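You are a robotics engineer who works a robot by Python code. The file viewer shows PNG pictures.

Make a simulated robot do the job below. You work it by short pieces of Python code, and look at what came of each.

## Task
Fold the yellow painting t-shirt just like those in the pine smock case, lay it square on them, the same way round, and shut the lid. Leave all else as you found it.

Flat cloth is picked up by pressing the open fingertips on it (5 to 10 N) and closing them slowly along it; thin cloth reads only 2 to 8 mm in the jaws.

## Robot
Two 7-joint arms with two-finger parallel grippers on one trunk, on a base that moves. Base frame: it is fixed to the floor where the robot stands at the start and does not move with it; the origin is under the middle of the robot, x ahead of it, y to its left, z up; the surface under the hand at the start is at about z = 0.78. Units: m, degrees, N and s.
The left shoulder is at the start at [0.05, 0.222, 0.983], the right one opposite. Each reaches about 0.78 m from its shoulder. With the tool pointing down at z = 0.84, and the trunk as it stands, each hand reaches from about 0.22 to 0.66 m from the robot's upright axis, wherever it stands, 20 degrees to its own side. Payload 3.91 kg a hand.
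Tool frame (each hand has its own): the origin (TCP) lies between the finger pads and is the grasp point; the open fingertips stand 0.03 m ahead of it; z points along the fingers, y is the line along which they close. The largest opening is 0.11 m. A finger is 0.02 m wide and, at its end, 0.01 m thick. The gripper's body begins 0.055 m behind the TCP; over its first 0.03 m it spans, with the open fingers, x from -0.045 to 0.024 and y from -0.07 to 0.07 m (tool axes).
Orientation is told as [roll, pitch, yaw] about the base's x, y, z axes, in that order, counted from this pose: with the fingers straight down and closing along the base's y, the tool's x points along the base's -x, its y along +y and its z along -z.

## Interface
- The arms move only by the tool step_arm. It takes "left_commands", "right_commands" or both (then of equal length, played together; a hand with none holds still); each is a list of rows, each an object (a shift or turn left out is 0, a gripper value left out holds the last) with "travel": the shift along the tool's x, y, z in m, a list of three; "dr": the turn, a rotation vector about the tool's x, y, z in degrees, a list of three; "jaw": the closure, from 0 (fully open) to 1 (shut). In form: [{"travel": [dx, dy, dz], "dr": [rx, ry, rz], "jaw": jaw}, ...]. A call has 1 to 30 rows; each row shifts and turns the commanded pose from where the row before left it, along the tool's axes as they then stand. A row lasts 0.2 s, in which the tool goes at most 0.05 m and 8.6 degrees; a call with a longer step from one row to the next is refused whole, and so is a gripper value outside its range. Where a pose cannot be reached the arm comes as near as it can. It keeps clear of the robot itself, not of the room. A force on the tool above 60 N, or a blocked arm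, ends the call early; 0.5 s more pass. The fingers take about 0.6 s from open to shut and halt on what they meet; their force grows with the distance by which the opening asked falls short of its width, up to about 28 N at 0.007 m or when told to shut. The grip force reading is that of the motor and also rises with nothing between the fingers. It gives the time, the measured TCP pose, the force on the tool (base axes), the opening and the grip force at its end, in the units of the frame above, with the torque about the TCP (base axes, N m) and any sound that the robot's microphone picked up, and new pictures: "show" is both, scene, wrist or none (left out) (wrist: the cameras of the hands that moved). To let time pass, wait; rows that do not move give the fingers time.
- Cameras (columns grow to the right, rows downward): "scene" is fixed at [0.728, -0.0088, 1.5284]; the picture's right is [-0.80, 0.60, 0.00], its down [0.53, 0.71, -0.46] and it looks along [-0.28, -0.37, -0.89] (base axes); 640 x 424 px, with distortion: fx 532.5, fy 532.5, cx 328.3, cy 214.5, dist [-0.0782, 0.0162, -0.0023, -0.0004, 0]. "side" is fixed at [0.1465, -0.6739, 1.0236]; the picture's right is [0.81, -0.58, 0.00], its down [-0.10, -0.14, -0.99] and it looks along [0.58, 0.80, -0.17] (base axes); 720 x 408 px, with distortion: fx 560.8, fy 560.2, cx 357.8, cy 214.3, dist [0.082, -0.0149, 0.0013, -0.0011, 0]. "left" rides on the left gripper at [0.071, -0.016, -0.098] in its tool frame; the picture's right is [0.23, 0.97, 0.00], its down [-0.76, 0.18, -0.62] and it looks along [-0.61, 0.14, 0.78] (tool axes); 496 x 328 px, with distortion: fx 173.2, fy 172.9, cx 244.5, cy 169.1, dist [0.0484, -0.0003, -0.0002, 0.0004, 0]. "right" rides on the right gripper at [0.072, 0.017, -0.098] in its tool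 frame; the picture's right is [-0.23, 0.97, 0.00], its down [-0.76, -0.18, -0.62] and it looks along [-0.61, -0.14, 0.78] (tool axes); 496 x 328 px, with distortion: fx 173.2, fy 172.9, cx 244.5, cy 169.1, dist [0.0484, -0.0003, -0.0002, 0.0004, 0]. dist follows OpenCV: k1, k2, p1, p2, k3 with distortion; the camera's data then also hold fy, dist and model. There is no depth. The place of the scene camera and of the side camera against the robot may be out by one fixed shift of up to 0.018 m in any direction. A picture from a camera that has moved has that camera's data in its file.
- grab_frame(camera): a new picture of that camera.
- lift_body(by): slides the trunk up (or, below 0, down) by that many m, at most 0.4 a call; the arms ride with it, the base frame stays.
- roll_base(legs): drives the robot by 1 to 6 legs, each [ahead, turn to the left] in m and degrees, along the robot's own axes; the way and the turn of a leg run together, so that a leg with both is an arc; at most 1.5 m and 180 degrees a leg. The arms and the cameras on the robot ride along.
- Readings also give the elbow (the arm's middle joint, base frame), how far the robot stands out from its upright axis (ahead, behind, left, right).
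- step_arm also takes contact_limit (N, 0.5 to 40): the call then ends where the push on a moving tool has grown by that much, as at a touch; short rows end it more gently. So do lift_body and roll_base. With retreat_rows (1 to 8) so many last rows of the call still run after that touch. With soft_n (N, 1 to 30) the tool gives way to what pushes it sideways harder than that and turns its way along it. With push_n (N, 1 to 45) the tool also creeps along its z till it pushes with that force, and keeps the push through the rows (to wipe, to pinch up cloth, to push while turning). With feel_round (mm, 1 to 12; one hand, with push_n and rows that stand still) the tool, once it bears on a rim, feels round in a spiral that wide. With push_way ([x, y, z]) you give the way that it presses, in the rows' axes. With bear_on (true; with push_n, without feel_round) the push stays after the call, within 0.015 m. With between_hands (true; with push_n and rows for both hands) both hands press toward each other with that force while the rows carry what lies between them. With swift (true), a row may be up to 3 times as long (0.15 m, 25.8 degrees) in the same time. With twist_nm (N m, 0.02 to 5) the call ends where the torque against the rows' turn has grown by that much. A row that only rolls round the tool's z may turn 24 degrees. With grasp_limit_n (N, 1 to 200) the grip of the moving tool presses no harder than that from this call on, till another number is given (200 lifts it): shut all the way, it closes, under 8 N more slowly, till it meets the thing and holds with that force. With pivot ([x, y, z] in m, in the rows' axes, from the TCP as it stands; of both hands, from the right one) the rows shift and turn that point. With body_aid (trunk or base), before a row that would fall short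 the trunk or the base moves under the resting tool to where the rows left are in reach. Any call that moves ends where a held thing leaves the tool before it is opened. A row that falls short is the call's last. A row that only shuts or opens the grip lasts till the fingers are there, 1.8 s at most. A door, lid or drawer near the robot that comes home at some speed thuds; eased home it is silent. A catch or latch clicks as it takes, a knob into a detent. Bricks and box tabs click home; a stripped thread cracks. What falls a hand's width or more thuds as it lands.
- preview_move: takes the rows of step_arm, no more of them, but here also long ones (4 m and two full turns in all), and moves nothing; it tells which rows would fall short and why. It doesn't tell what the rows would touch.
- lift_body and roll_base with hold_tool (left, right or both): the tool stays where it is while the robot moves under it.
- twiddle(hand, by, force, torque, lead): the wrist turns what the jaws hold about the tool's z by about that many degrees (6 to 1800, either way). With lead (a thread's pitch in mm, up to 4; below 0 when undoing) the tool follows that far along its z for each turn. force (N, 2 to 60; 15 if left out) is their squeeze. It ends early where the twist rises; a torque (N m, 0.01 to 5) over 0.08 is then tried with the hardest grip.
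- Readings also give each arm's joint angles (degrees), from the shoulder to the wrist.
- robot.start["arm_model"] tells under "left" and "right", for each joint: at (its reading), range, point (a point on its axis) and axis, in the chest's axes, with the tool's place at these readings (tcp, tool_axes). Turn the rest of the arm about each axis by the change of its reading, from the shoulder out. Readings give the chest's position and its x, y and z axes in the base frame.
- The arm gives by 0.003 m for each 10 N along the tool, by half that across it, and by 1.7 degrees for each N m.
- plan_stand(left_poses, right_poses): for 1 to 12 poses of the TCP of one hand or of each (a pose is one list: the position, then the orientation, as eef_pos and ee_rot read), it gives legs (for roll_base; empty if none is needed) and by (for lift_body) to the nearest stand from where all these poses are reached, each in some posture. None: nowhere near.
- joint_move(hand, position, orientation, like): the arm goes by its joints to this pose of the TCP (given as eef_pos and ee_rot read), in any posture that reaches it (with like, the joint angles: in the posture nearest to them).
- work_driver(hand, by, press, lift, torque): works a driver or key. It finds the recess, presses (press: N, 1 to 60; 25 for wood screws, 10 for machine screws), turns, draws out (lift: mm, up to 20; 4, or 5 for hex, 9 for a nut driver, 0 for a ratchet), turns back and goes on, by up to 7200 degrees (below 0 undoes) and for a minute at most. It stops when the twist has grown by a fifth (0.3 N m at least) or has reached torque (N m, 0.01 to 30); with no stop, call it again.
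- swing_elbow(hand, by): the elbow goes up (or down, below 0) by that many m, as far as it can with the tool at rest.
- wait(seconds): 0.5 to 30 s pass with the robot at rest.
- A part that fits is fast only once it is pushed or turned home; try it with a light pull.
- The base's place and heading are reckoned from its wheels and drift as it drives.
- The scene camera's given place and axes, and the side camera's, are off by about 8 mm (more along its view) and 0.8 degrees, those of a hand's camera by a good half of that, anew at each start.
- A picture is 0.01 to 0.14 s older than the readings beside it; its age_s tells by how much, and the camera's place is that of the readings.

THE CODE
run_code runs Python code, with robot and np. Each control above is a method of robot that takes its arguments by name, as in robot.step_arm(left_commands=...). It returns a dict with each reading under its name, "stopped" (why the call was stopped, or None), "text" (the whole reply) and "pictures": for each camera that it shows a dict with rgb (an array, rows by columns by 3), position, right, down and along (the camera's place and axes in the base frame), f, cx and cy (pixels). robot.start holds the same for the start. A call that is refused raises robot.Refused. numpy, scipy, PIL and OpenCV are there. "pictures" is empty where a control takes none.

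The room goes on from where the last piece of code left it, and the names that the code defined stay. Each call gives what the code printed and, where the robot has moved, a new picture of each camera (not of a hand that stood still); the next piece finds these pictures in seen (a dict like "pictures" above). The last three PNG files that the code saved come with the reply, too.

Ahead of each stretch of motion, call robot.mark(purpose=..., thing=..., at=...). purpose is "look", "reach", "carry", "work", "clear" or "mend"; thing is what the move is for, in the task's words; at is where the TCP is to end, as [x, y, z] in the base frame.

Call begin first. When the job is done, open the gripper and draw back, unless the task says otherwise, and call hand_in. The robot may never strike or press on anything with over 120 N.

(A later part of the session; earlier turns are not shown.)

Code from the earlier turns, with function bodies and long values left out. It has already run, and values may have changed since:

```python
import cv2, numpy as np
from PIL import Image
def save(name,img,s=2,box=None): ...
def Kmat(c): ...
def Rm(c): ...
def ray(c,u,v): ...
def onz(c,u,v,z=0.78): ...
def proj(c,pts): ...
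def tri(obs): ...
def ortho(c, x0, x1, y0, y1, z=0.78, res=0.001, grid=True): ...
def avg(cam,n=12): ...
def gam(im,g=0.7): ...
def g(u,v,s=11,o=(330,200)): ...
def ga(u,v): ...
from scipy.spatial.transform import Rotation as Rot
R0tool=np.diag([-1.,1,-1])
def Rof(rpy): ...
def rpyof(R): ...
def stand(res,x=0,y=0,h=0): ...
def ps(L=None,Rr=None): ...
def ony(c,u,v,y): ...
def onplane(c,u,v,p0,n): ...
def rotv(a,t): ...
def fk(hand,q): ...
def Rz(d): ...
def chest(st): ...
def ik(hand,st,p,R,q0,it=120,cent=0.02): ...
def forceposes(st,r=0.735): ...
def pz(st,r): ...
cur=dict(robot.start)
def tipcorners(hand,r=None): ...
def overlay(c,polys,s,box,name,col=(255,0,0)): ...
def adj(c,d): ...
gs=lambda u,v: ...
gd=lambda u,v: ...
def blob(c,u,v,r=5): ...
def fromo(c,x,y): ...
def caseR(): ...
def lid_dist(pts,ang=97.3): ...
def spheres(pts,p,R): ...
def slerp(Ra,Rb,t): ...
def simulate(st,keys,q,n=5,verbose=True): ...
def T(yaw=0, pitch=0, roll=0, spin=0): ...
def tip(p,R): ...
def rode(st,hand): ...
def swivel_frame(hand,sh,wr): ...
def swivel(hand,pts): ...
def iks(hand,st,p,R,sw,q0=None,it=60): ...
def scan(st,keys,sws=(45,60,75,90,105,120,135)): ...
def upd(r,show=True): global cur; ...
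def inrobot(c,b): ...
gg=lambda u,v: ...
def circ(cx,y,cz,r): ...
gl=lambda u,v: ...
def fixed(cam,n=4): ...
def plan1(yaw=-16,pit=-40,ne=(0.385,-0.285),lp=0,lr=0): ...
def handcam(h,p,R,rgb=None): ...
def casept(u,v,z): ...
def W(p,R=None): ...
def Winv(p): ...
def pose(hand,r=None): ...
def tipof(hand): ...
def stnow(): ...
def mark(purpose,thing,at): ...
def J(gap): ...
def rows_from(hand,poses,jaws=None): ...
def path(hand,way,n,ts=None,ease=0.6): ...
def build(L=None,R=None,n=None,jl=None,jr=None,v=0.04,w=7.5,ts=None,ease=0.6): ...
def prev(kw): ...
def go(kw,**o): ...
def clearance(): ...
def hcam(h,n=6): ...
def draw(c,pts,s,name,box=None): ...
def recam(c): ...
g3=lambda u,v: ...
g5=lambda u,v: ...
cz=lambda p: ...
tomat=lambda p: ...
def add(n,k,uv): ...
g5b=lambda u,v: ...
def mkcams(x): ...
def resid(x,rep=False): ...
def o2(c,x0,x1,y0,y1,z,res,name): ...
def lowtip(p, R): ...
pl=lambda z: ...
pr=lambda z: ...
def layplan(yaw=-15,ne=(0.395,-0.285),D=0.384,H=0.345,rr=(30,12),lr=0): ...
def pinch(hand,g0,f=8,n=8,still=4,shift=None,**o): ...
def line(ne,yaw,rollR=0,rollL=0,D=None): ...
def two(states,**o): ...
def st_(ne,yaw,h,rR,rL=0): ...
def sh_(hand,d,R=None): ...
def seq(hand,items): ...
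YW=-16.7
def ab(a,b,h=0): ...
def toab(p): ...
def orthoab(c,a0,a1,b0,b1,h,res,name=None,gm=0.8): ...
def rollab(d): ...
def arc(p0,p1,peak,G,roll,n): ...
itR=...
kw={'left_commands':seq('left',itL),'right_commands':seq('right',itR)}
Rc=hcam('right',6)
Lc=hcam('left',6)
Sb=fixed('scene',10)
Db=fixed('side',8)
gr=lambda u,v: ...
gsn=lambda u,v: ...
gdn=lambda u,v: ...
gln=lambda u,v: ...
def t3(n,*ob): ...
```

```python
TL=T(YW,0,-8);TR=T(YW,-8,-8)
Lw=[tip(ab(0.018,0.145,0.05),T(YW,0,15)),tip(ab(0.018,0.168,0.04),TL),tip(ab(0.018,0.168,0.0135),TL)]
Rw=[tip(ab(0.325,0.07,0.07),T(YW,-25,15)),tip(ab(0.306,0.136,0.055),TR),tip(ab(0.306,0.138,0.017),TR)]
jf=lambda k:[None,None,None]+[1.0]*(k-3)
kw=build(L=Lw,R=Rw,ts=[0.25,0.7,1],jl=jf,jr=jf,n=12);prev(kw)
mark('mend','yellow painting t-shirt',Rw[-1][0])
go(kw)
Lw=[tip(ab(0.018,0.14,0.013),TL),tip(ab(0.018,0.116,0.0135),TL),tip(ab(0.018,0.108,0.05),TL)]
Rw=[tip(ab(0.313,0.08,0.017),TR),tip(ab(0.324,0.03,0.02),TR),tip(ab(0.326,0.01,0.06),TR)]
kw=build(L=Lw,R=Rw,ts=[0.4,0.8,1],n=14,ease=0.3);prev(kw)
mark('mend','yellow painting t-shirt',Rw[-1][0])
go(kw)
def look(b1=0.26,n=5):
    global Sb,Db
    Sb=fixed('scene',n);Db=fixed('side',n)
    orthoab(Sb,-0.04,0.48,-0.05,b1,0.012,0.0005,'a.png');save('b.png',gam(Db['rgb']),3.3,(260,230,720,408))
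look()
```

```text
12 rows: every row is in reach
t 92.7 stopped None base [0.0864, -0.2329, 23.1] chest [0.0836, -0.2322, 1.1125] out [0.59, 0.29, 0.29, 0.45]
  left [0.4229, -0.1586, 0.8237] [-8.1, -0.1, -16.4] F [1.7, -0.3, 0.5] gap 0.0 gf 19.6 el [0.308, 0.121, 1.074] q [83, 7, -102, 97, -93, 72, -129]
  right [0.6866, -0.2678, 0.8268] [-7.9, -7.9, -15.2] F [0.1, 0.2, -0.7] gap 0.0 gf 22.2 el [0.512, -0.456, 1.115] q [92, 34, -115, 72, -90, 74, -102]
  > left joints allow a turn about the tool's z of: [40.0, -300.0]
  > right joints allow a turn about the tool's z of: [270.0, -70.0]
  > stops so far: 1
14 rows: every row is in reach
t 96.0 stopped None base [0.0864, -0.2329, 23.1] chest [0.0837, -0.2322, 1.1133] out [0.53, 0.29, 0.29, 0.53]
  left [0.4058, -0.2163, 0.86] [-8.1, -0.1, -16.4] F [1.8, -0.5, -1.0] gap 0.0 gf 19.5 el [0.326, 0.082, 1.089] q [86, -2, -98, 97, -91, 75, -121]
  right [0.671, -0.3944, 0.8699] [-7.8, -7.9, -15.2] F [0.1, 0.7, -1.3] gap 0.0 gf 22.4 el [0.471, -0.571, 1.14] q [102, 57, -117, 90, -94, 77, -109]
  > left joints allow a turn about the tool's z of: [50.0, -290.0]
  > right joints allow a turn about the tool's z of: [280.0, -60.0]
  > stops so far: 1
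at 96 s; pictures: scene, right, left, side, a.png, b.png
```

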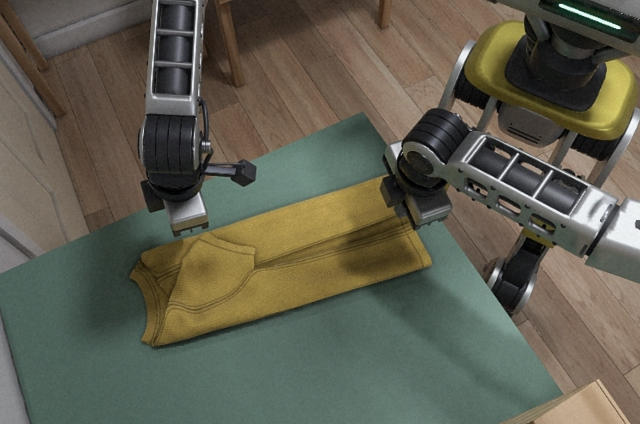

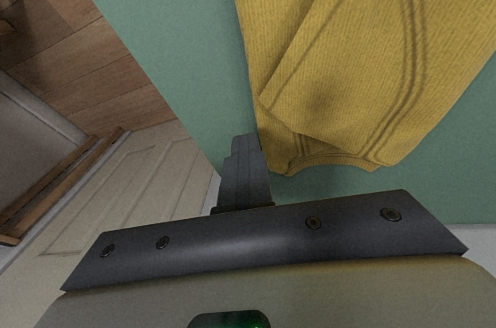

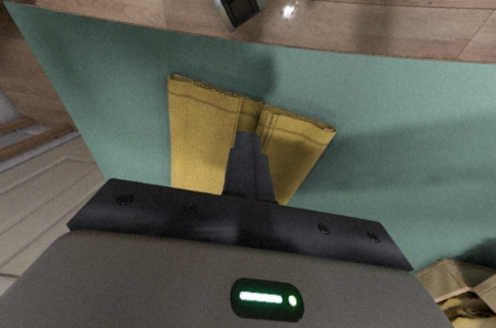

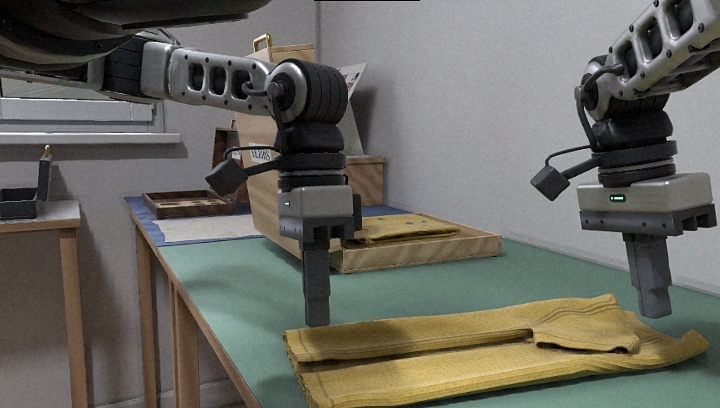

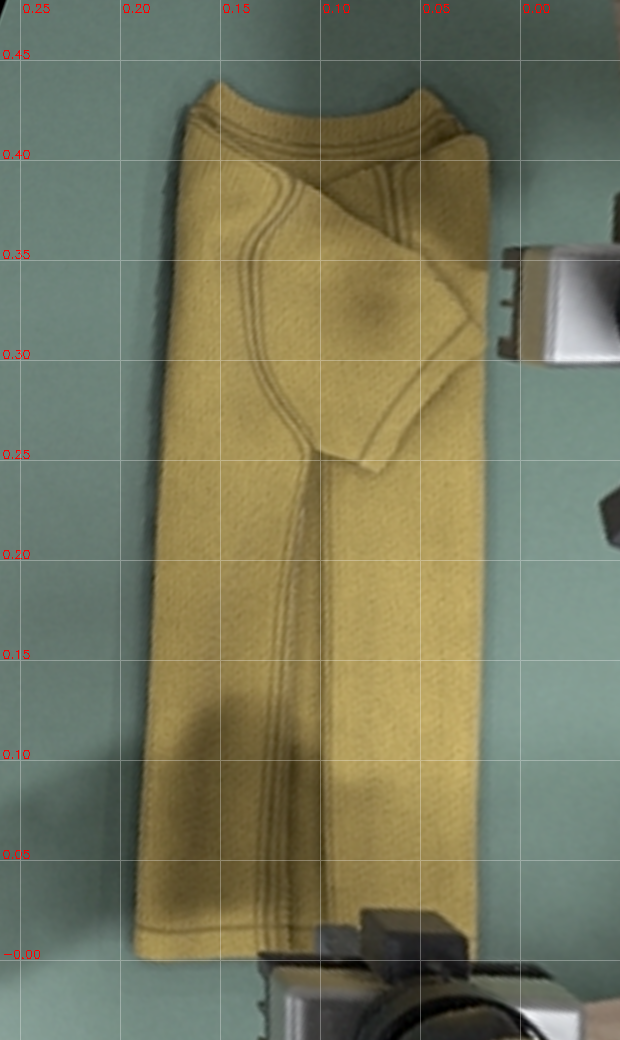

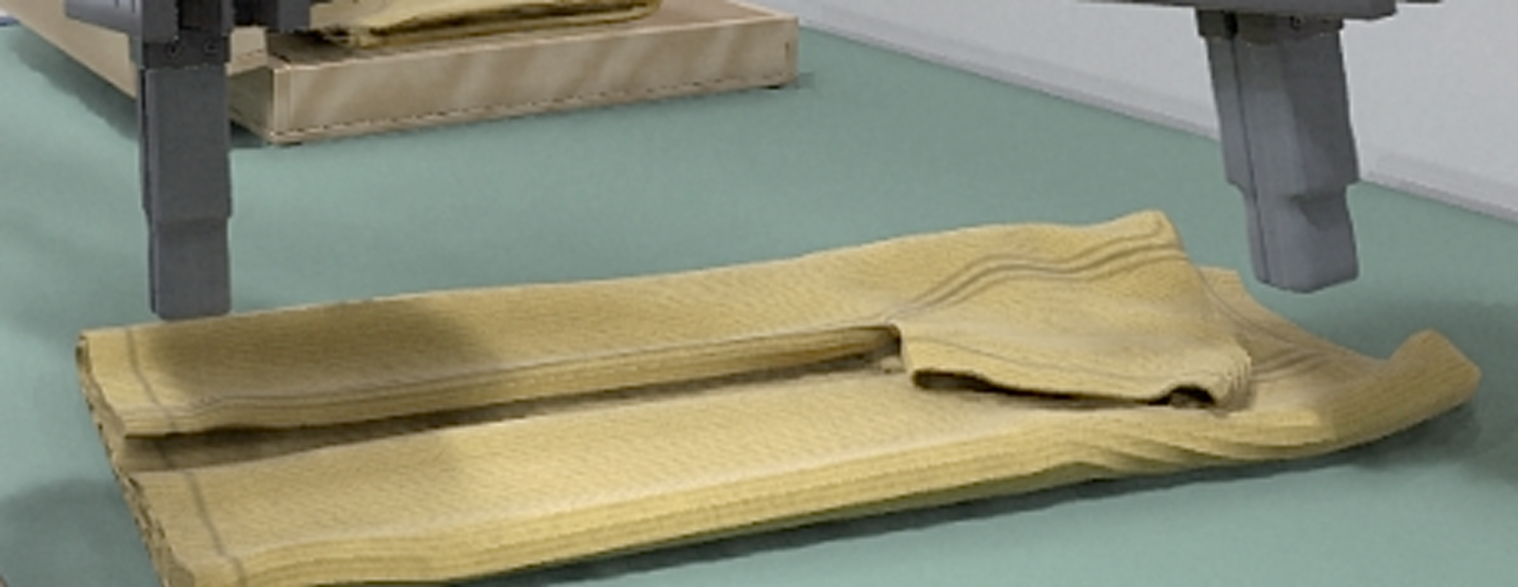

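```python
Rc=hcam('right',6);Sb=fixed('scene',8)
save('a.png',gam(Rc['rgbf']),5,(220,0,496,200))
save('b.png',gam(Sb['rgbf']),8,(120,215,300,360))
```

```text
at 96 s; pictures: a.png, b.png
```

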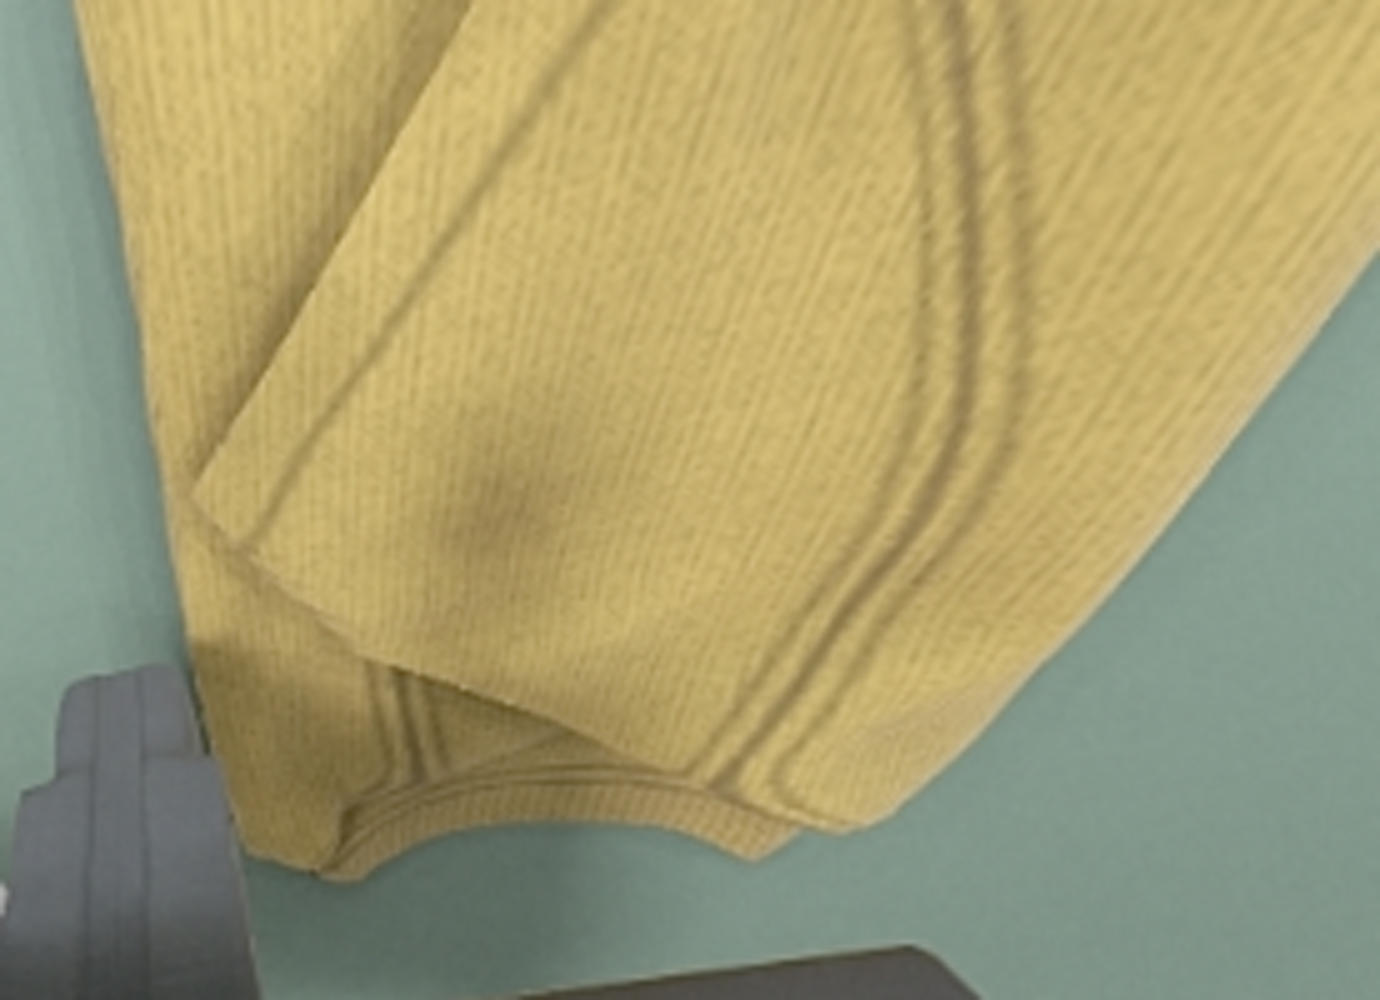

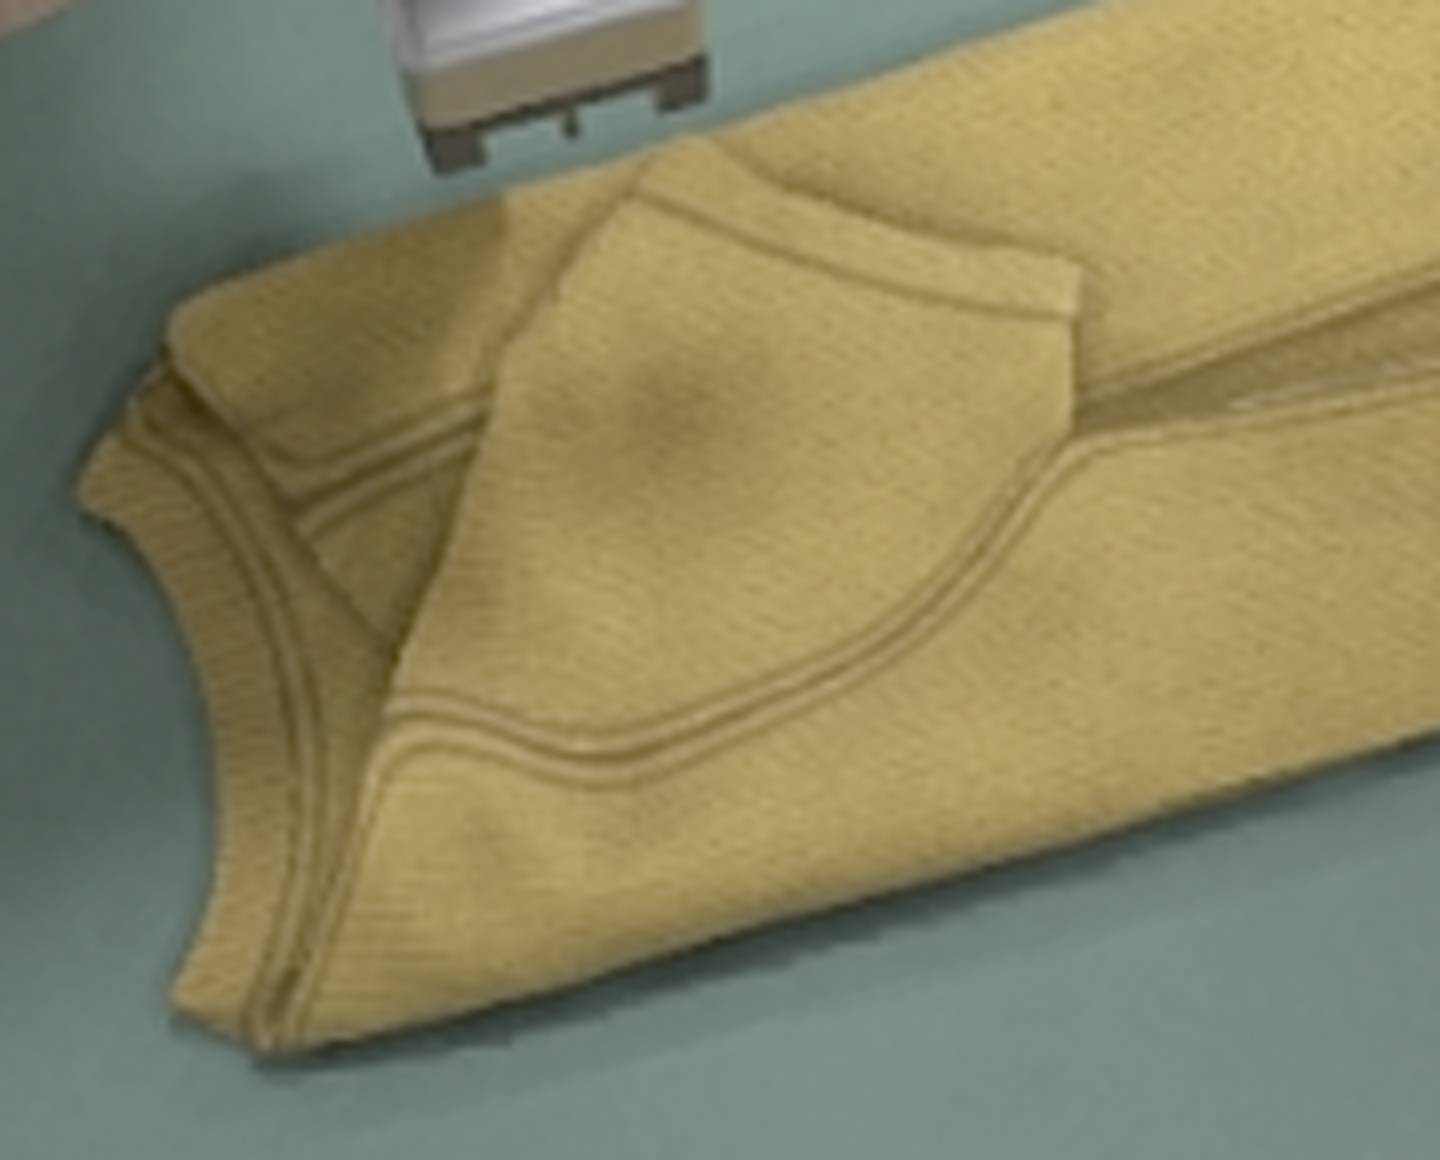

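```python
TR=T(YW,-6,0)
Rw=[tip(ab(0.37,0.07,0.075),TR),tip(ab(0.386,0.090,0.055),TR),tip(ab(0.386,0.092,0.03),TR)]
ps_=path('right',Rw,8,ts=[0.5,0.8,1],ease=0.3)
it=[(p,J(0.088)) for p in ps_]+[(tip(ab(0.386,0.094,0.02),TR),J(0.092)),(tip(ab(0.386,0.097,0.012),TR),J(0.098)),(tip(ab(0.386,0.100,0.008),TR),J(0.104)),(tip(ab(0.386,0.103,0.007),TR),J(0.11)),(tip(ab(0.386,0.104,0.007),TR),J(0.11)),(tip(ab(0.386,0.104,0.015),TR),None),(tip(ab(0.386,0.104,0.035),TR),None),(tip(ab(0.38,0.095,0.06),TR),None),(tip(ab(0.365,0.07,0.085),TR),None),(tip(ab(0.35,0.04,0.095),TR),None)]
kw={'right_commands':seq('right',it)};prev(kw)
mark('work','yellow painting t-shirt',tip(ab(0.386,0.104,0.007),TR)[0])
go(kw);look()
```

```text
18 rows: every row is in reach
t 100.1 stopped None base [0.0864, -0.2329, 23.1] chest [0.0838, -0.232, 1.1112] out [0.56, 0.29, 0.29, 0.52]
  left [0.406, -0.216, 0.8593] [-8.1, -0.1, -16.4] F [0.9, 0.0, -0.5] gap 0.0 gf 19.8 el [0.326, 0.082, 1.087] q [86, -2, -98, 97, -91, 75, -121]
  right [0.7018, -0.3763, 0.9054] [-0.3, -6.1, -15.7] F [-1.0, 0.4, -0.2] gap 0.11 gf 0.1 el [0.474, -0.563, 1.149] q [104, 56, -115, 82, -86, 76, -116]
  > right joints allow a turn about the tool's z of: [290.0, -50.0]
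  > stops so far: 1
at 100 s; pictures: scene, right, side, a.png, b.png
```

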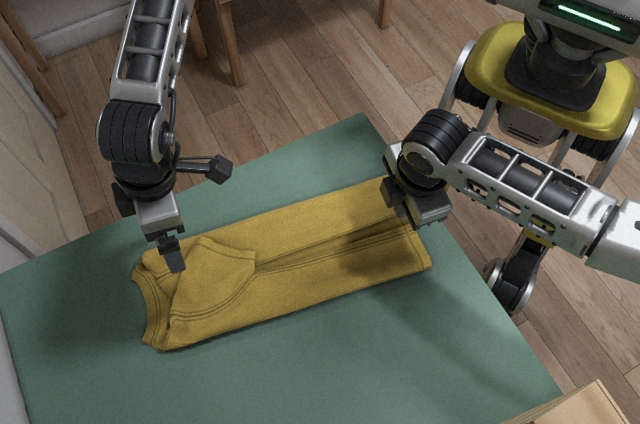

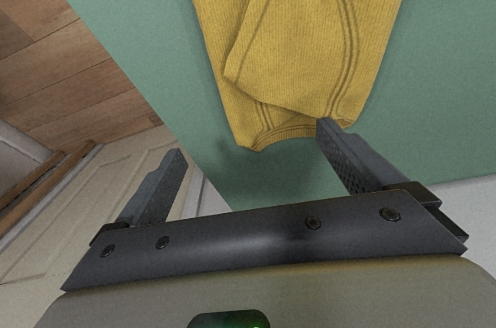

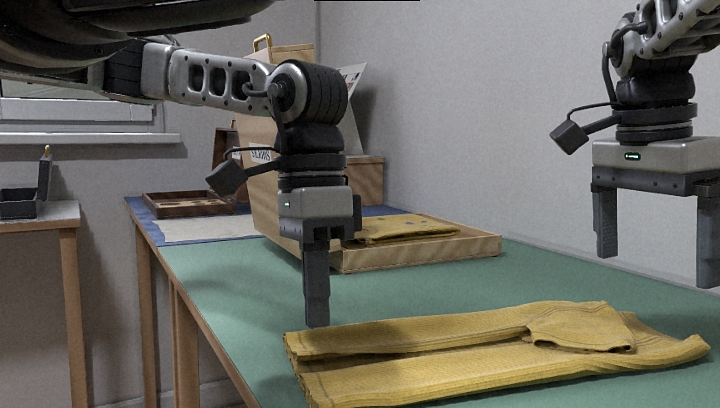

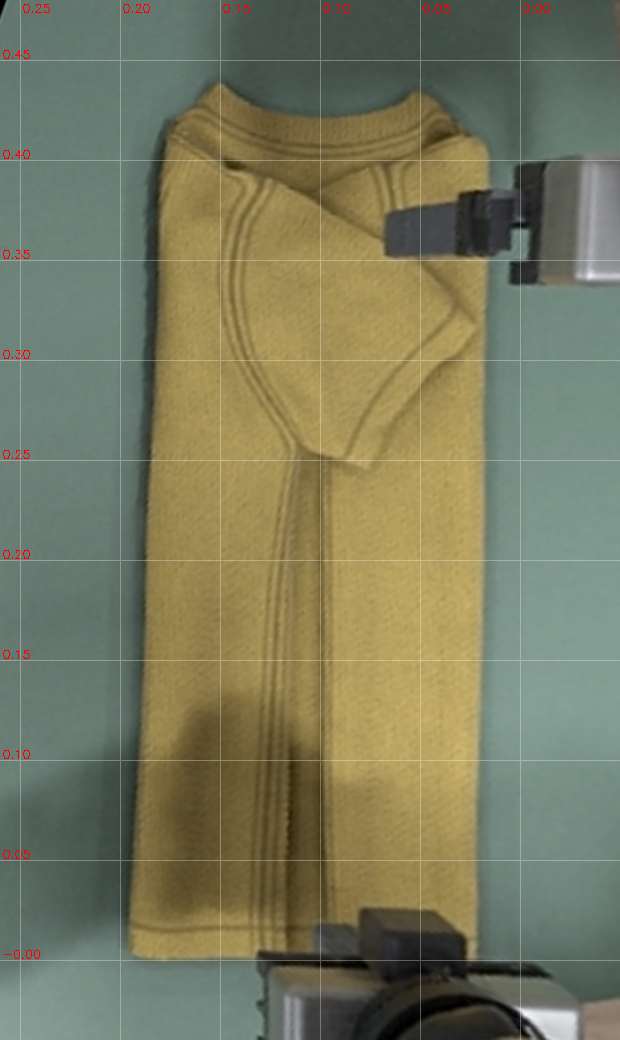

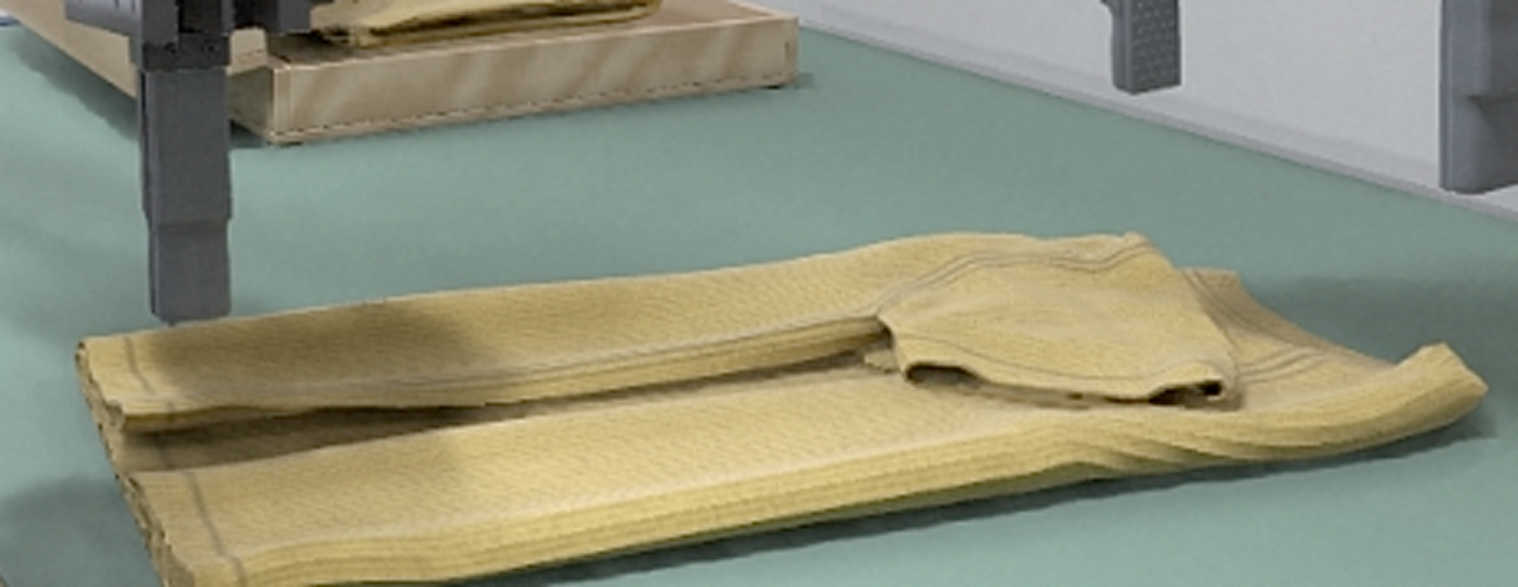

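```python
def HL(pitch=0,roll=28): return Rz(YW)@rotv([0,1,0],np.radians(pitch))@rotv([1,0,0],np.radians(-roll))@Rz(90)@R0tool
def HR(pitch=0,roll=28): return Rz(YW)@rotv([0,1,0],np.radians(pitch))@rotv([1,0,0],np.radians(roll))@Rz(-90)@R0tool
print(Rz(-YW)@HL(),Rz(-YW)@HR())
def half(a,h,pitch=0): return dict(left=lowtip(ab(a,0.152,h),HL(pitch)),right=lowtip(ab(a,0.062,h),HR(pitch)))
keys=[('pinch',half(0.02,0.003)),('up',half(0.06,0.12)),('top',half(0.12,0.19,5)),('over',half(0.22,0.13,10)),('rel',half(0.28,0.03,15))]
s=stnow()
for hd in (0,-6,-12):
    st=(s[0],s[1],hd,s[3]);print(st);scan(st,keys)
simulate((s[0],s[1],-6,s[3]),keys,{h:iks(h,(s[0],s[1],-6,s[3]),*keys[0][1][h],80)[0] for h in ('left','right')});
```

```text
[[-0.     -1.      0.    ]
 [-0.8829  0.     -0.4695]
 [ 0.4695 -0.     -0.8829]] [[-0.      1.     -0.    ]
 [ 0.8829  0.      0.4695]
 [ 0.4695  0.     -0.8829]]
(np.float64(0.09305403225878903), np.float64(-0.22884257830923854), 0, np.float64(0.12819999999999998))
pinch   | L   2/ 6  15/ 6  28/ 7  28/ 8  28/10  28/11  21/12 d0.348 | R   1/33  12/33  13/33  13/33  13/33  13/33  13/33 d0.283
up      | L   8/ 9  21/ 6  32/ 5  32/ 5  32/ 6  23/ 7  11/ 8 d0.363 | R   6/33  14/33  14/33  14/33  14/33  14/33  13/33 d0.284
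top     | L  13/10  27/ 8  42/ 5  36/ 3  26/ 2  15/ 4   5/ 5 d0.444 | R   6/33  20/33  30/33  30/33  30/33  22/33   9/33 d0.355
over    | L  13/ 9  26/ 7  28/ 6  26/ 6  21/ 6  16/ 7  10/ 8 d0.558 | R   5/36  20/36  38/36  46/36  36/36  25/36  15/36 d0.458
rel     | L   --     --     --     --     --     --     --   d0.644 | R   9/38  24/38  40/38  43/38  37/38  30/38  23/38 d0.542
(np.float64(0.09305403225878903), np.float64(-0.22884257830923854), -6, np.float64(0.12819999999999998))
pinch   | L  -1/ 5  12/ 5  23/ 6  23/ 8  23/ 9  23/10  21/12 d0.326 | R   5/33  15/33  18/33  18/33  18/33  18/33  18/33 d0.304
up      | L   2/ 8  16/ 6  26/ 4  26/ 4  26/ 5  23/ 6  10/ 8 d0.340 | R  11/33  19/33  19/33  19/33  19/33  19/33  14/33 d0.308
top     | L   8/10  22/ 7  39/ 4  37/ 2  27/ 1  16/ 2   4/ 4 d0.421 | R  12/33  25/33  36/33  36/33  35/33  22/33  10/33 d0.379
over    | L  11/ 7  26/ 5  36/ 3  30/ 3  23/ 3  16/ 4   9/ 6 d0.534 | R  10/36  24/36  40/36  44/36  35/36  26/36  16/36 d0.482
rel     | L   --     --     --     --     --     --     --   d0.620 | R  10/38  25/38  34/38  35/38  34/38  30/38  25/38 d0.565
(np.float64(0.09305403225878903), np.float64(-0.22884257830923854), -12, np.float64(0.12819999999999998))
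pinch   | L  -6/ 4   7/ 4  18/ 5  18/ 7  18/ 9  18/10  18/12 d0.304 | R   7/33  17/33  23/33  23/33  23/33  23/33  23/33 d0.325
up      | L  -4/ 8  10/ 5  21/ 4  21/ 4  21/ 4  21/ 5  10/ 7 d0.316 | R  15/33  24/33  24/33  24/33  24/33  24/33  15/33 d0.331
top     | L   1/10  17/ 7  35/ 4  38/ 1  27/ 0  16/ 2   4/ 3 d0.397 | R  16/33  29/33  42/33  42/33  34/33  23/33  11/33 d0.402
over    | L   8/ 7  23/ 4  39/ 1  32/ 0  24/ 1  16/ 2   8/ 5 d0.510 | R  13/36  27/36  39/36  40/36  34/36  26/36  17/36 d0.506
rel     | L   --     --     --     --     --     --     --   d0.597 | R   5/38   5/38   5/38   5/38   5/38   5/38   5/38 d0.589
pinch   err 0.000 lid 0.072 arms 0.015 mar  18 L [  84   49 -110  120  -90   46  -34] [0.39 0.18 1.08] R [  85   32 -114  126 -121   45   24] [ 0.36 -0.63  1.08]
up      err 0.000 lid 0.046 arms 0.015 mar  17 L [  97   48 -100  117  -72   60  -37] [0.4  0.17 1.13] R [ 102   36 -105  125  -91   50    9] [ 0.35 -0.64  1.16]
top     err 0.000 lid 0.029 arms 0.015 mar  22 L [101  38 -95  96 -58  74 -44] [0.42 0.13 1.16] R [105  36 -97 107 -68  61 -10] [ 0.35 -0.64  1.17]
over    err 0.000 lid 0.016 arms 0.015 mar  32 L [ 92  18 -96  57 -56  83 -63] [0.46 0.03 1.12] R [ 94  28 -97  77 -62  67 -33] [ 0.38 -0.6   1.13]
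rel     err 0.033 lid 0.043 arms 0.015 mar   1 L [ 80  -8 -97   3 -56  92 -87] [ 0.45 -0.1   1.06] R [ 81  12 -96  39 -58  74 -56] [ 0.4  -0.53  1.06]
at 100 s; pictures: none, as the robot has not moved
```

```python
keys=[('pinch',half(0.02,0.003)),('top',half(0.08,0.19,0)),('over',half(0.19,0.13,0)),('rel',half(0.25,0.03,0))]
for hd in (-3,-7):
    st=(s[0],s[1],hd,s[3]);print(st);scan(st,keys)
PY=-8.7;PF=np.array([0.922,0.152,0.83])
def HP(yaw,pitch=0,roll=35): return Rz(yaw)@rotv([0,1,0],np.radians(pitch))@rotv([1,0,0],np.radians(roll))@Rz(-90)@R0tool
ax=Rz(PY)[:,0]
def carrykeys(roll,pe):
    return [('pick',dict(right=lowtip(ab(0.09,0.105,0.003),HP(YW,0,roll)))),('hang',dict(right=lowtip(ab(0.22,0.105,0.27),HP(YW,0,roll)))),
    ('above',dict(right=lowtip(PF-0.19*ax+[0,0,0.22],HP(PY,0,roll)))),('mid',dict(right=lowtip(PF-0.07*ax+[0,0,0.15],HP(PY,pe/2,roll)))),('rel',dict(right=lowtip(PF-0.015*ax+[0,0,0.025],HP(PY,pe,roll))))]
for st in [(0.21,0.0,22,0.13),(0.225,0.04,18,0.13),(0.21,0.04,28,0.10),(0.24,0.05,10,0.13)]:
    print(st,'clear %.3f rel %.0f'%((0.3175+(st[1]+0.4255)*0.162-st[0])*0.987,st[2]+9.2));scan(st,carrykeys(40,0))
```

```text
(np.float64(0.09305403225878903), np.float64(-0.22884257830923854), -3, np.float64(0.12819999999999998))
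pinch   | L   0/ 6  13/ 6  26/ 7  26/ 8  26/ 9  26/11  21/12 d0.337 | R   3/33  14/33  16/33  16/33  16/33  16/33  16/33 d0.293
top     | L   8/11  22/ 9  35/ 6  35/ 4  30/ 4  18/ 4   6/ 6 d0.376 | R  11/33  21/33  21/33  21/33  21/33  21/33   8/33 d0.318
over    | L  11/ 7  25/ 5  40/ 2  42/ 2  32/ 2  23/ 4  13/ 6 d0.481 | R   7/34  21/34  38/34  44/34  40/34  28/34  17/34 d0.410
rel     | L  10/ 7  25/ 5  33/ 5  34/ 5  33/ 6  31/ 7  26/ 8 d0.551 | R   7/35  21/35  38/35  55/35  48/35  39/35  30/35 d0.477
(np.float64(0.09305403225878903), np.float64(-0.22884257830923854), -7, np.float64(0.12819999999999998))
pinch   | L  -2/ 5  11/ 5  22/ 6  22/ 7  22/ 9  22/10  21/12 d0.322 | R   5/33  15/33  19/33  19/33  19/33  19/33  19/33 d0.307
top     | L   4/11  18/ 8  31/ 6  31/ 4  31/ 3  18/ 4   6/ 5 d0.360 | R  15/33  25/33  25/33  25/33  25/33  22/33   9/33 d0.334
over    | L   8/ 7  23/ 4  39/ 1  43/ 1  33/ 1  23/ 3  13/ 5 d0.465 | R  10/34  24/34  39/34  49/34  40/34  29/34  18/34 d0.426
rel     | L   9/ 5  24/ 3  39/ 3  42/ 3  39/ 4  32/ 5  25/ 7 d0.535 | R   8/35  23/35  38/35  48/35  47/35  39/35  31/35 d0.492
(0.21, 0.0, 22, 0.13) clear 0.174 rel 31
pick    | R -50/27 -33/27   2/27  -6/27   3/27   9/27   9/27 d0.262
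hang    | R -84/27 -72/27  13/27  20/27  26/27   4/27   7/27 d0.338
above   | R  11/ 4  26/ 4  42/ 4  54/ 4  44/ 4  34/ 4  24/ 4 d0.456
mid     | R   9/14  24/14  40/15  47/15  46/14  41/14  34/13 d0.541
rel     | R   --     --     --     --     --     --     --   d0.592
(0.225, 0.04, 18, 0.13) clear 0.166 rel 27
pick    | R -52/24 -34/24   4/24  -3/24   4/24  14/24   7/24 d0.284
hang    | R -86/24 -73/24  16/24  23/24  25/24   5/24   4/24 d0.358
above   | R  11/ 4  25/ 4  42/ 4  53/ 4  44/ 4  33/ 4  22/ 4 d0.440
mid     | R   9/14  24/14  40/15  49/15  47/14  40/14  32/13 d0.527
rel     | R  11/11  23/11  23/11  23/11  23/11  23/11  23/10 d0.580
(0.21, 0.04, 28, 0.1) clear 0.181 rel 37
pick    | R -51/22 -37/22 -11/22 -17/22 -23/22  12/22   1/22 d0.282
hang    | R -80/22 -68/22   3/22   9/22  15/22 -10/22   2/22 d0.375
above   | R   0/ 4  15/ 4  34/ 4  48/ 4  41/ 4  29/ 4  18/ 4 d0.424
mid     | R   1/14  17/15  35/15  53/15  45/15  36/14  28/13 d0.507
rel     | R   7/13  23/14  40/15  45/15  45/14  44/13  40/12 d0.553
(0.24, 0.05, 10, 0.13) clear 0.153 rel 19
pick    | R -61/26 -37/26  14/26   7/26   6/26  14/26   9/26 d0.286
hang    | R -93/26 -82/26  24/26  32/26  26/26  16/26   5/26 d0.364
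above   | R  17/ 4  31/ 4  46/ 4  47/ 4  44/ 4  33/ 4  23/ 4 d0.453
mid     | R  13/13  27/13  37/14  38/14  37/13  35/13  30/12 d0.541
rel     | R   --     --     --     --     --     --     --   d0.594
at 100 s; pictures: none, as the robot has not moved
```

```python
mark('reach','yellow painting t-shirt',ab(0.02,0.062,0.03))
upd(robot.roll_base(legs=[[0,-23]]));clearance()
def half(a,h,pitch=0,bl=0.154,br=0.060): return dict(left=lowtip(ab(a,bl,h),HL(pitch,27)),right=lowtip(ab(a,br,h),HR(pitch,31)))
K=half(0.018,0.05)
Lw=[tip(ab(0.03,0.12,0.075),slerp(pose('left')[1],K['left'][1],0.7)),K['left']]
Rw=[tip(ab(0.10,-0.04,0.10),slerp(pose('right')[1],K['right'][1],0.8)),K['right']]
kw=build(L=Lw,R=Rw,ts=[0.65,1],jl=J(0.07),jr=J(0.07));prev(kw)
def simrows(kw):
    n=len(list(kw.values())[0]);P_={h:pose(h) for h in ('left','right')};keys=[]
    for i in range(n):
        for h in P_:
            if h+'_commands' in kw:
                r=kw[h+'_commands'][i];p,R=P_[h];P_[h]=(p+R@np.array(r.get('travel',[0,0,0])),R@Rot.from_rotvec(np.radians(r.get('dr',[0,0,0]))).as_matrix())
        keys.append((str(i),dict(P_)))
    q,res=simulate(stnow(),keys,{h:cur[h+'_joint angles'] for h in P_},n=1,verbose=False)
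    print('sim',{k:np.round([r[k] for r in res],3).tolist()[::2] for k in ('lid','arms')},'mar',min(r['mar'] for r in res),'err',max(r['err'] for r in res))
simrows(kw)
```

```text
t 101.9 stopped None base [0.086, -0.2315, -0.4] chest [0.0836, -0.2323, 1.1114] out [0.56, 0.29, 0.29, 0.52]
  left [0.3861, -0.3449, 0.8594] [-8.0, -0.1, -39.7] F [0.5, -0.9, -0.2] gap 0.0 gf 19.7 el [0.43, -0.04, 1.088] q [86, -2, -98, 97, -91, 75, -121]
  right [0.5941, -0.61, 0.9057] [-0.4, -6.0, -39.0] F [-0.4, 0.0, -0.1] gap 0.11 gf 0.0 el [0.312, -0.69, 1.149] q [104, 55, -115, 82, -86, 76, -116]
  > stops so far: 1
  left tip [ 0.3917 -0.3476  0.8297] swivel 87 lid 0.097
  right tip [ 0.6023 -0.6135  0.8759] swivel 75 lid 0.599
  arms 0.180
22 rows: every row is in reach
sim {'lid': [0.09, 0.072, 0.055, 0.046, 0.051, 0.06, 0.064, 0.068, 0.072, 0.075, 0.079], 'arms': [0.174, 0.159, 0.143, 0.132, 0.128, 0.129, 0.125, 0.096, 0.068, 0.046, 0.03]} mar 8.787400944753045 err 2.8100520891369606e-07
at 102 s; pictures: scene, right, left, side
```

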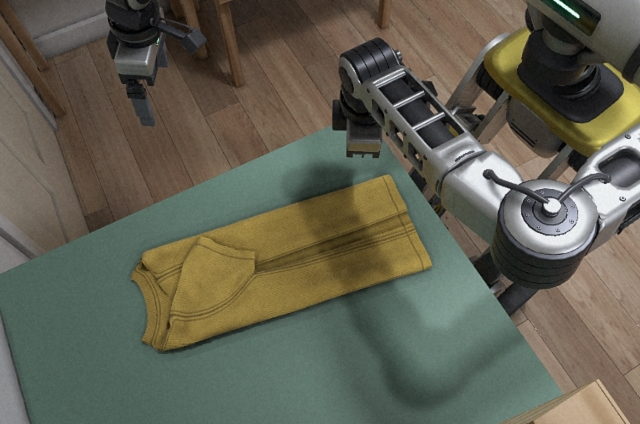

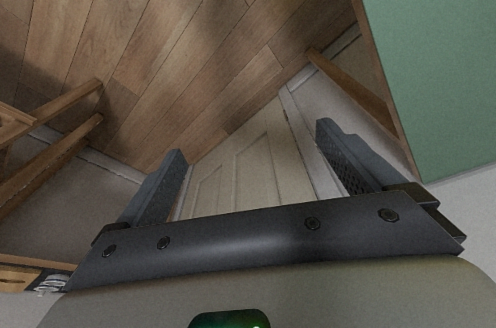

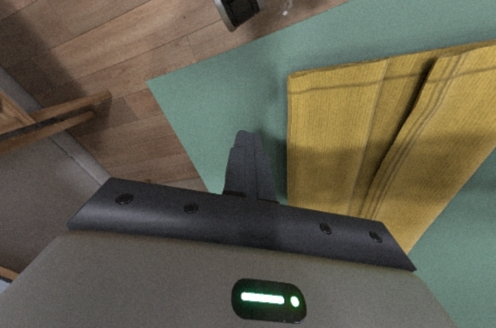

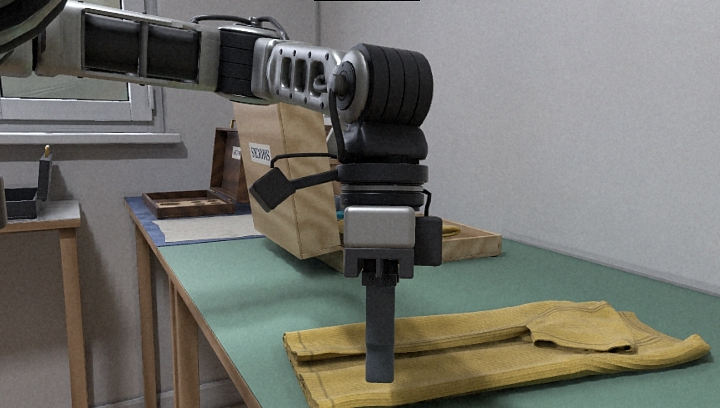

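```python
Sb=fixed('scene',5);im0=orthoab(Sb,-0.06,0.10,-0.03,0.24,0.008,0.0004)
mark('reach','yellow painting t-shirt',K['right'][0])
go(kw);clearance()
Lc=hcam('left',4);Rc=hcam('right',4)
Image.fromarray(np.vstack([im0,orthoab(Lc,-0.06,0.10,-0.03,0.24,0.008,0.0004),orthoab(Rc,-0.06,0.10,-0.03,0.24,0.008,0.0004)])).save('a.png')
```

```text
t 106.7 stopped None base [0.086, -0.2315, -0.5] chest [0.0836, -0.2322, 1.1086] out [0.41, 0.29, 0.48, 0.48]
  left [0.419, -0.1718, 0.861] [-0.2, 27.2, 73.7] F [-3.1, 0.7, -0.6] gap 0.0701 gf 0.1 el [0.358, 0.184, 1.071] q [81, 45, -96, 120, -87, 60, -35]
  right [0.3898, -0.2727, 0.8613] [0.0, 31.2, -106.2] F [0.7, 0.1, -1.4] gap 0.07 gf 0.1 el [0.362, -0.645, 1.103] q [90, 43, -111, 135, -119, 46, 28]
  > left joints allow a turn about the tool's z of: [130.0, -210.0]
  > right joints allow a turn about the tool's z of: [200.0, -250.0]
  > stops so far: 1
  left tip [ 0.4249 -0.1848  0.8343] swivel 89 lid 0.081
  right tip [ 0.4031 -0.2574  0.8356] swivel 81 lid 0.345
  arms 0.025
at 107 s; pictures: scene, right, left, side, a.png
```

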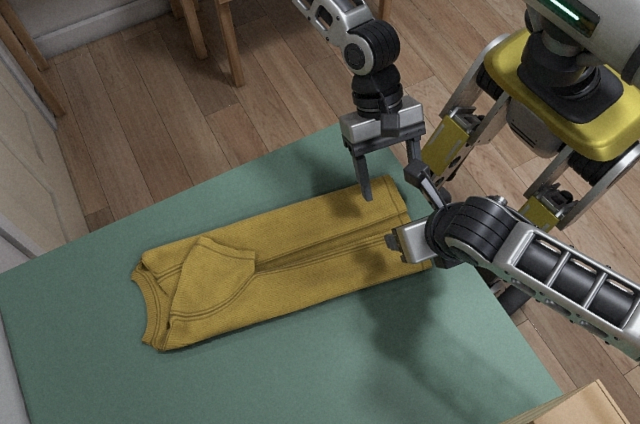

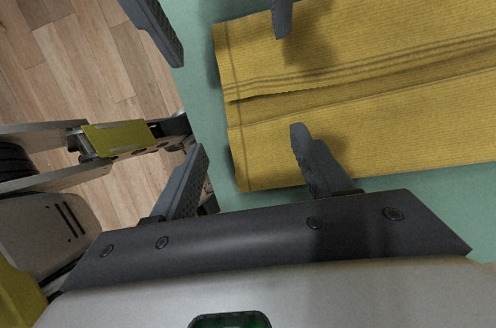

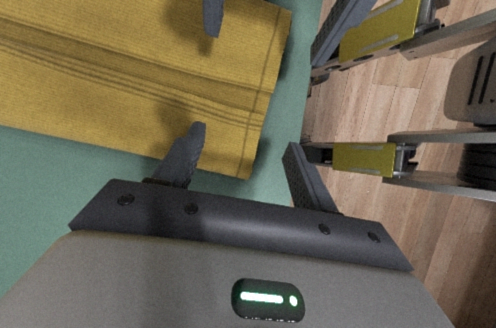

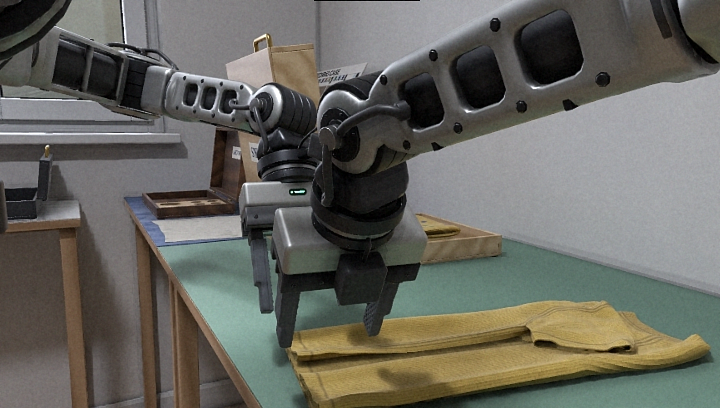

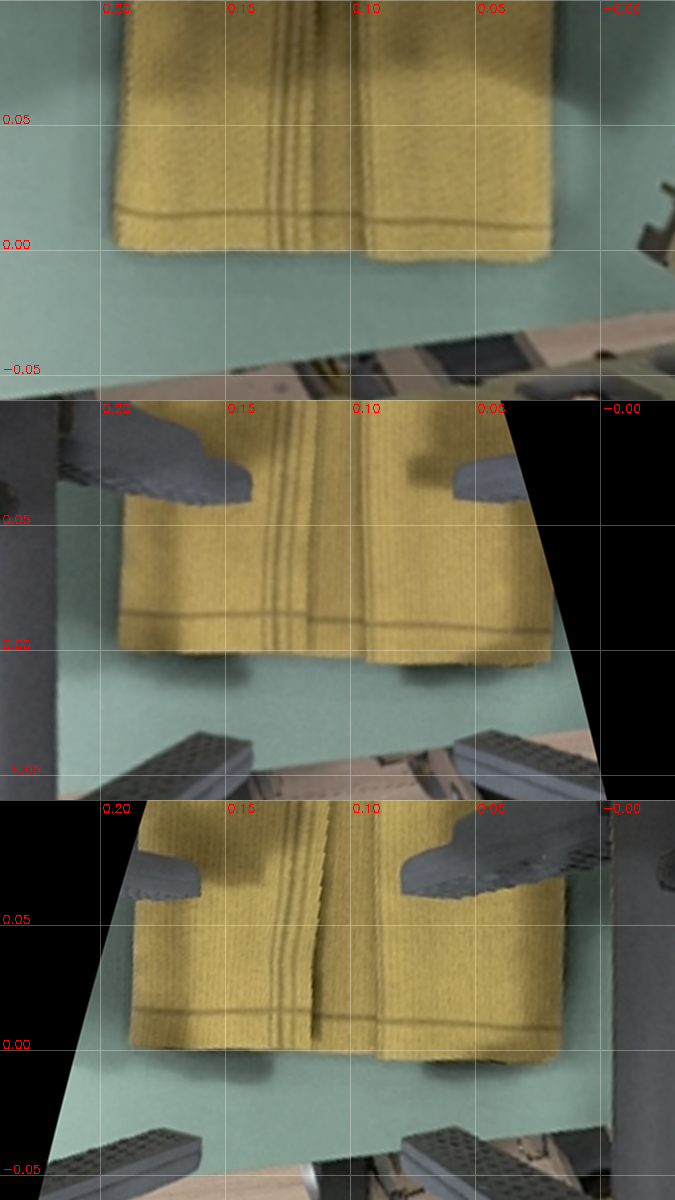

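```python
kw=build(L=[lowtip(ab(0.019,0.155,0.012),HL(-2,27))],R=[lowtip(ab(0.016,0.059,0.012),HR(-2,31))],jl=J(0.064),jr=J(0.064),v=0.014)
mark('reach','yellow painting t-shirt',lowtip(ab(0.016,0.059,0.003),HR(-2,31))[0])
go(kw)
def pinch2(g0,f=9,n=10,still=5):
    rows=[{'travel':[0,0,0],'jaw':J(g0)} for _ in range(still)]+[{'travel':[0,0,0],'jaw':J(g0*(1-(i+1)/n))} for i in range(n)]+[{'travel':[0,0,0],'jaw':1.0}]
    w=sum(pose(h)[1].T@np.array([0,0,-1.]) for h in ('left','right'));w/=np.linalg.norm(w);print(w)
    return go({'left_commands':rows,'right_commands':[dict(r) for r in rows]},push_n=f,push_way=w.tolist())
pinch2(0.064)
print(toab(tipof('left')),toab(tipof('right')))
Lc=hcam('left',3);Rc=hcam('right',3)
Image.fromarray(np.hstack([cv2.resize(gam(c['rgb'])[0:220,150:340],None,fx=4,fy=4,interpolation=cv2.INTER_CUBIC) for c in (Lc,Rc)])).save('c.png')
look()
```

```text
t 108.0 stopped None base [0.086, -0.2315, -0.5] chest [0.0836, -0.2322, 1.1123] out [0.4, 0.29, 0.48, 0.47]
  left [0.4192, -0.17, 0.8243] [-2.0, 26.7, 72.7] F [-3.6, 0.4, -1.2] gap 0.0641 gf 0.0 el [0.355, 0.183, 1.056] q [76, 44, -99, 118, -94, 55, -36]
  right [0.3861, -0.2728, 0.8232] [2.1, 31.0, -105.1] F [-1.0, 1.3, -1.3] gap 0.064 gf 0.0 el [0.364, -0.639, 1.077] q [83, 42, -114, 133, -132, 46, 31]
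  > left joints allow a turn about the tool's z of: [130.0, -210.0]
  > right joints allow a turn about the tool's z of: [210.0, -250.0]
  > stops so far: 1
[-0.4828 -0.0001  0.8758]
t 111.8 stopped None base [0.086, -0.2316, -0.5] chest [0.0828, -0.2324, 1.1123] out [0.41, 0.29, 0.48, 0.47]
  left [0.4212, -0.17, 0.8142] [-2.7, 27.2, 72.6] F [-1.3, -0.5, 7.6] gap 0.0067 gf 24.1 el [0.353, 0.183, 1.049] q [75, 44, -99, 117, -95, 54, -37]
  right [0.3882, -0.2723, 0.8137] [2.9, 31.5, -104.6] F [0.6, -0.5, 10.0] gap 0.0071 gf 25.9 el [0.363, -0.639, 1.068] q [81, 41, -114, 132, -134, 46, 31]
  > left joints allow a turn about the tool's z of: [130.0, -210.0]
  > right joints allow a turn about the tool's z of: [210.0, -250.0]
  > stops so far: 1
[0.0208 0.1469 0.007 ] [0.0176 0.0688 0.0076]
at 112 s; pictures: scene, right, left, side, c.png, a.png, b.png
```

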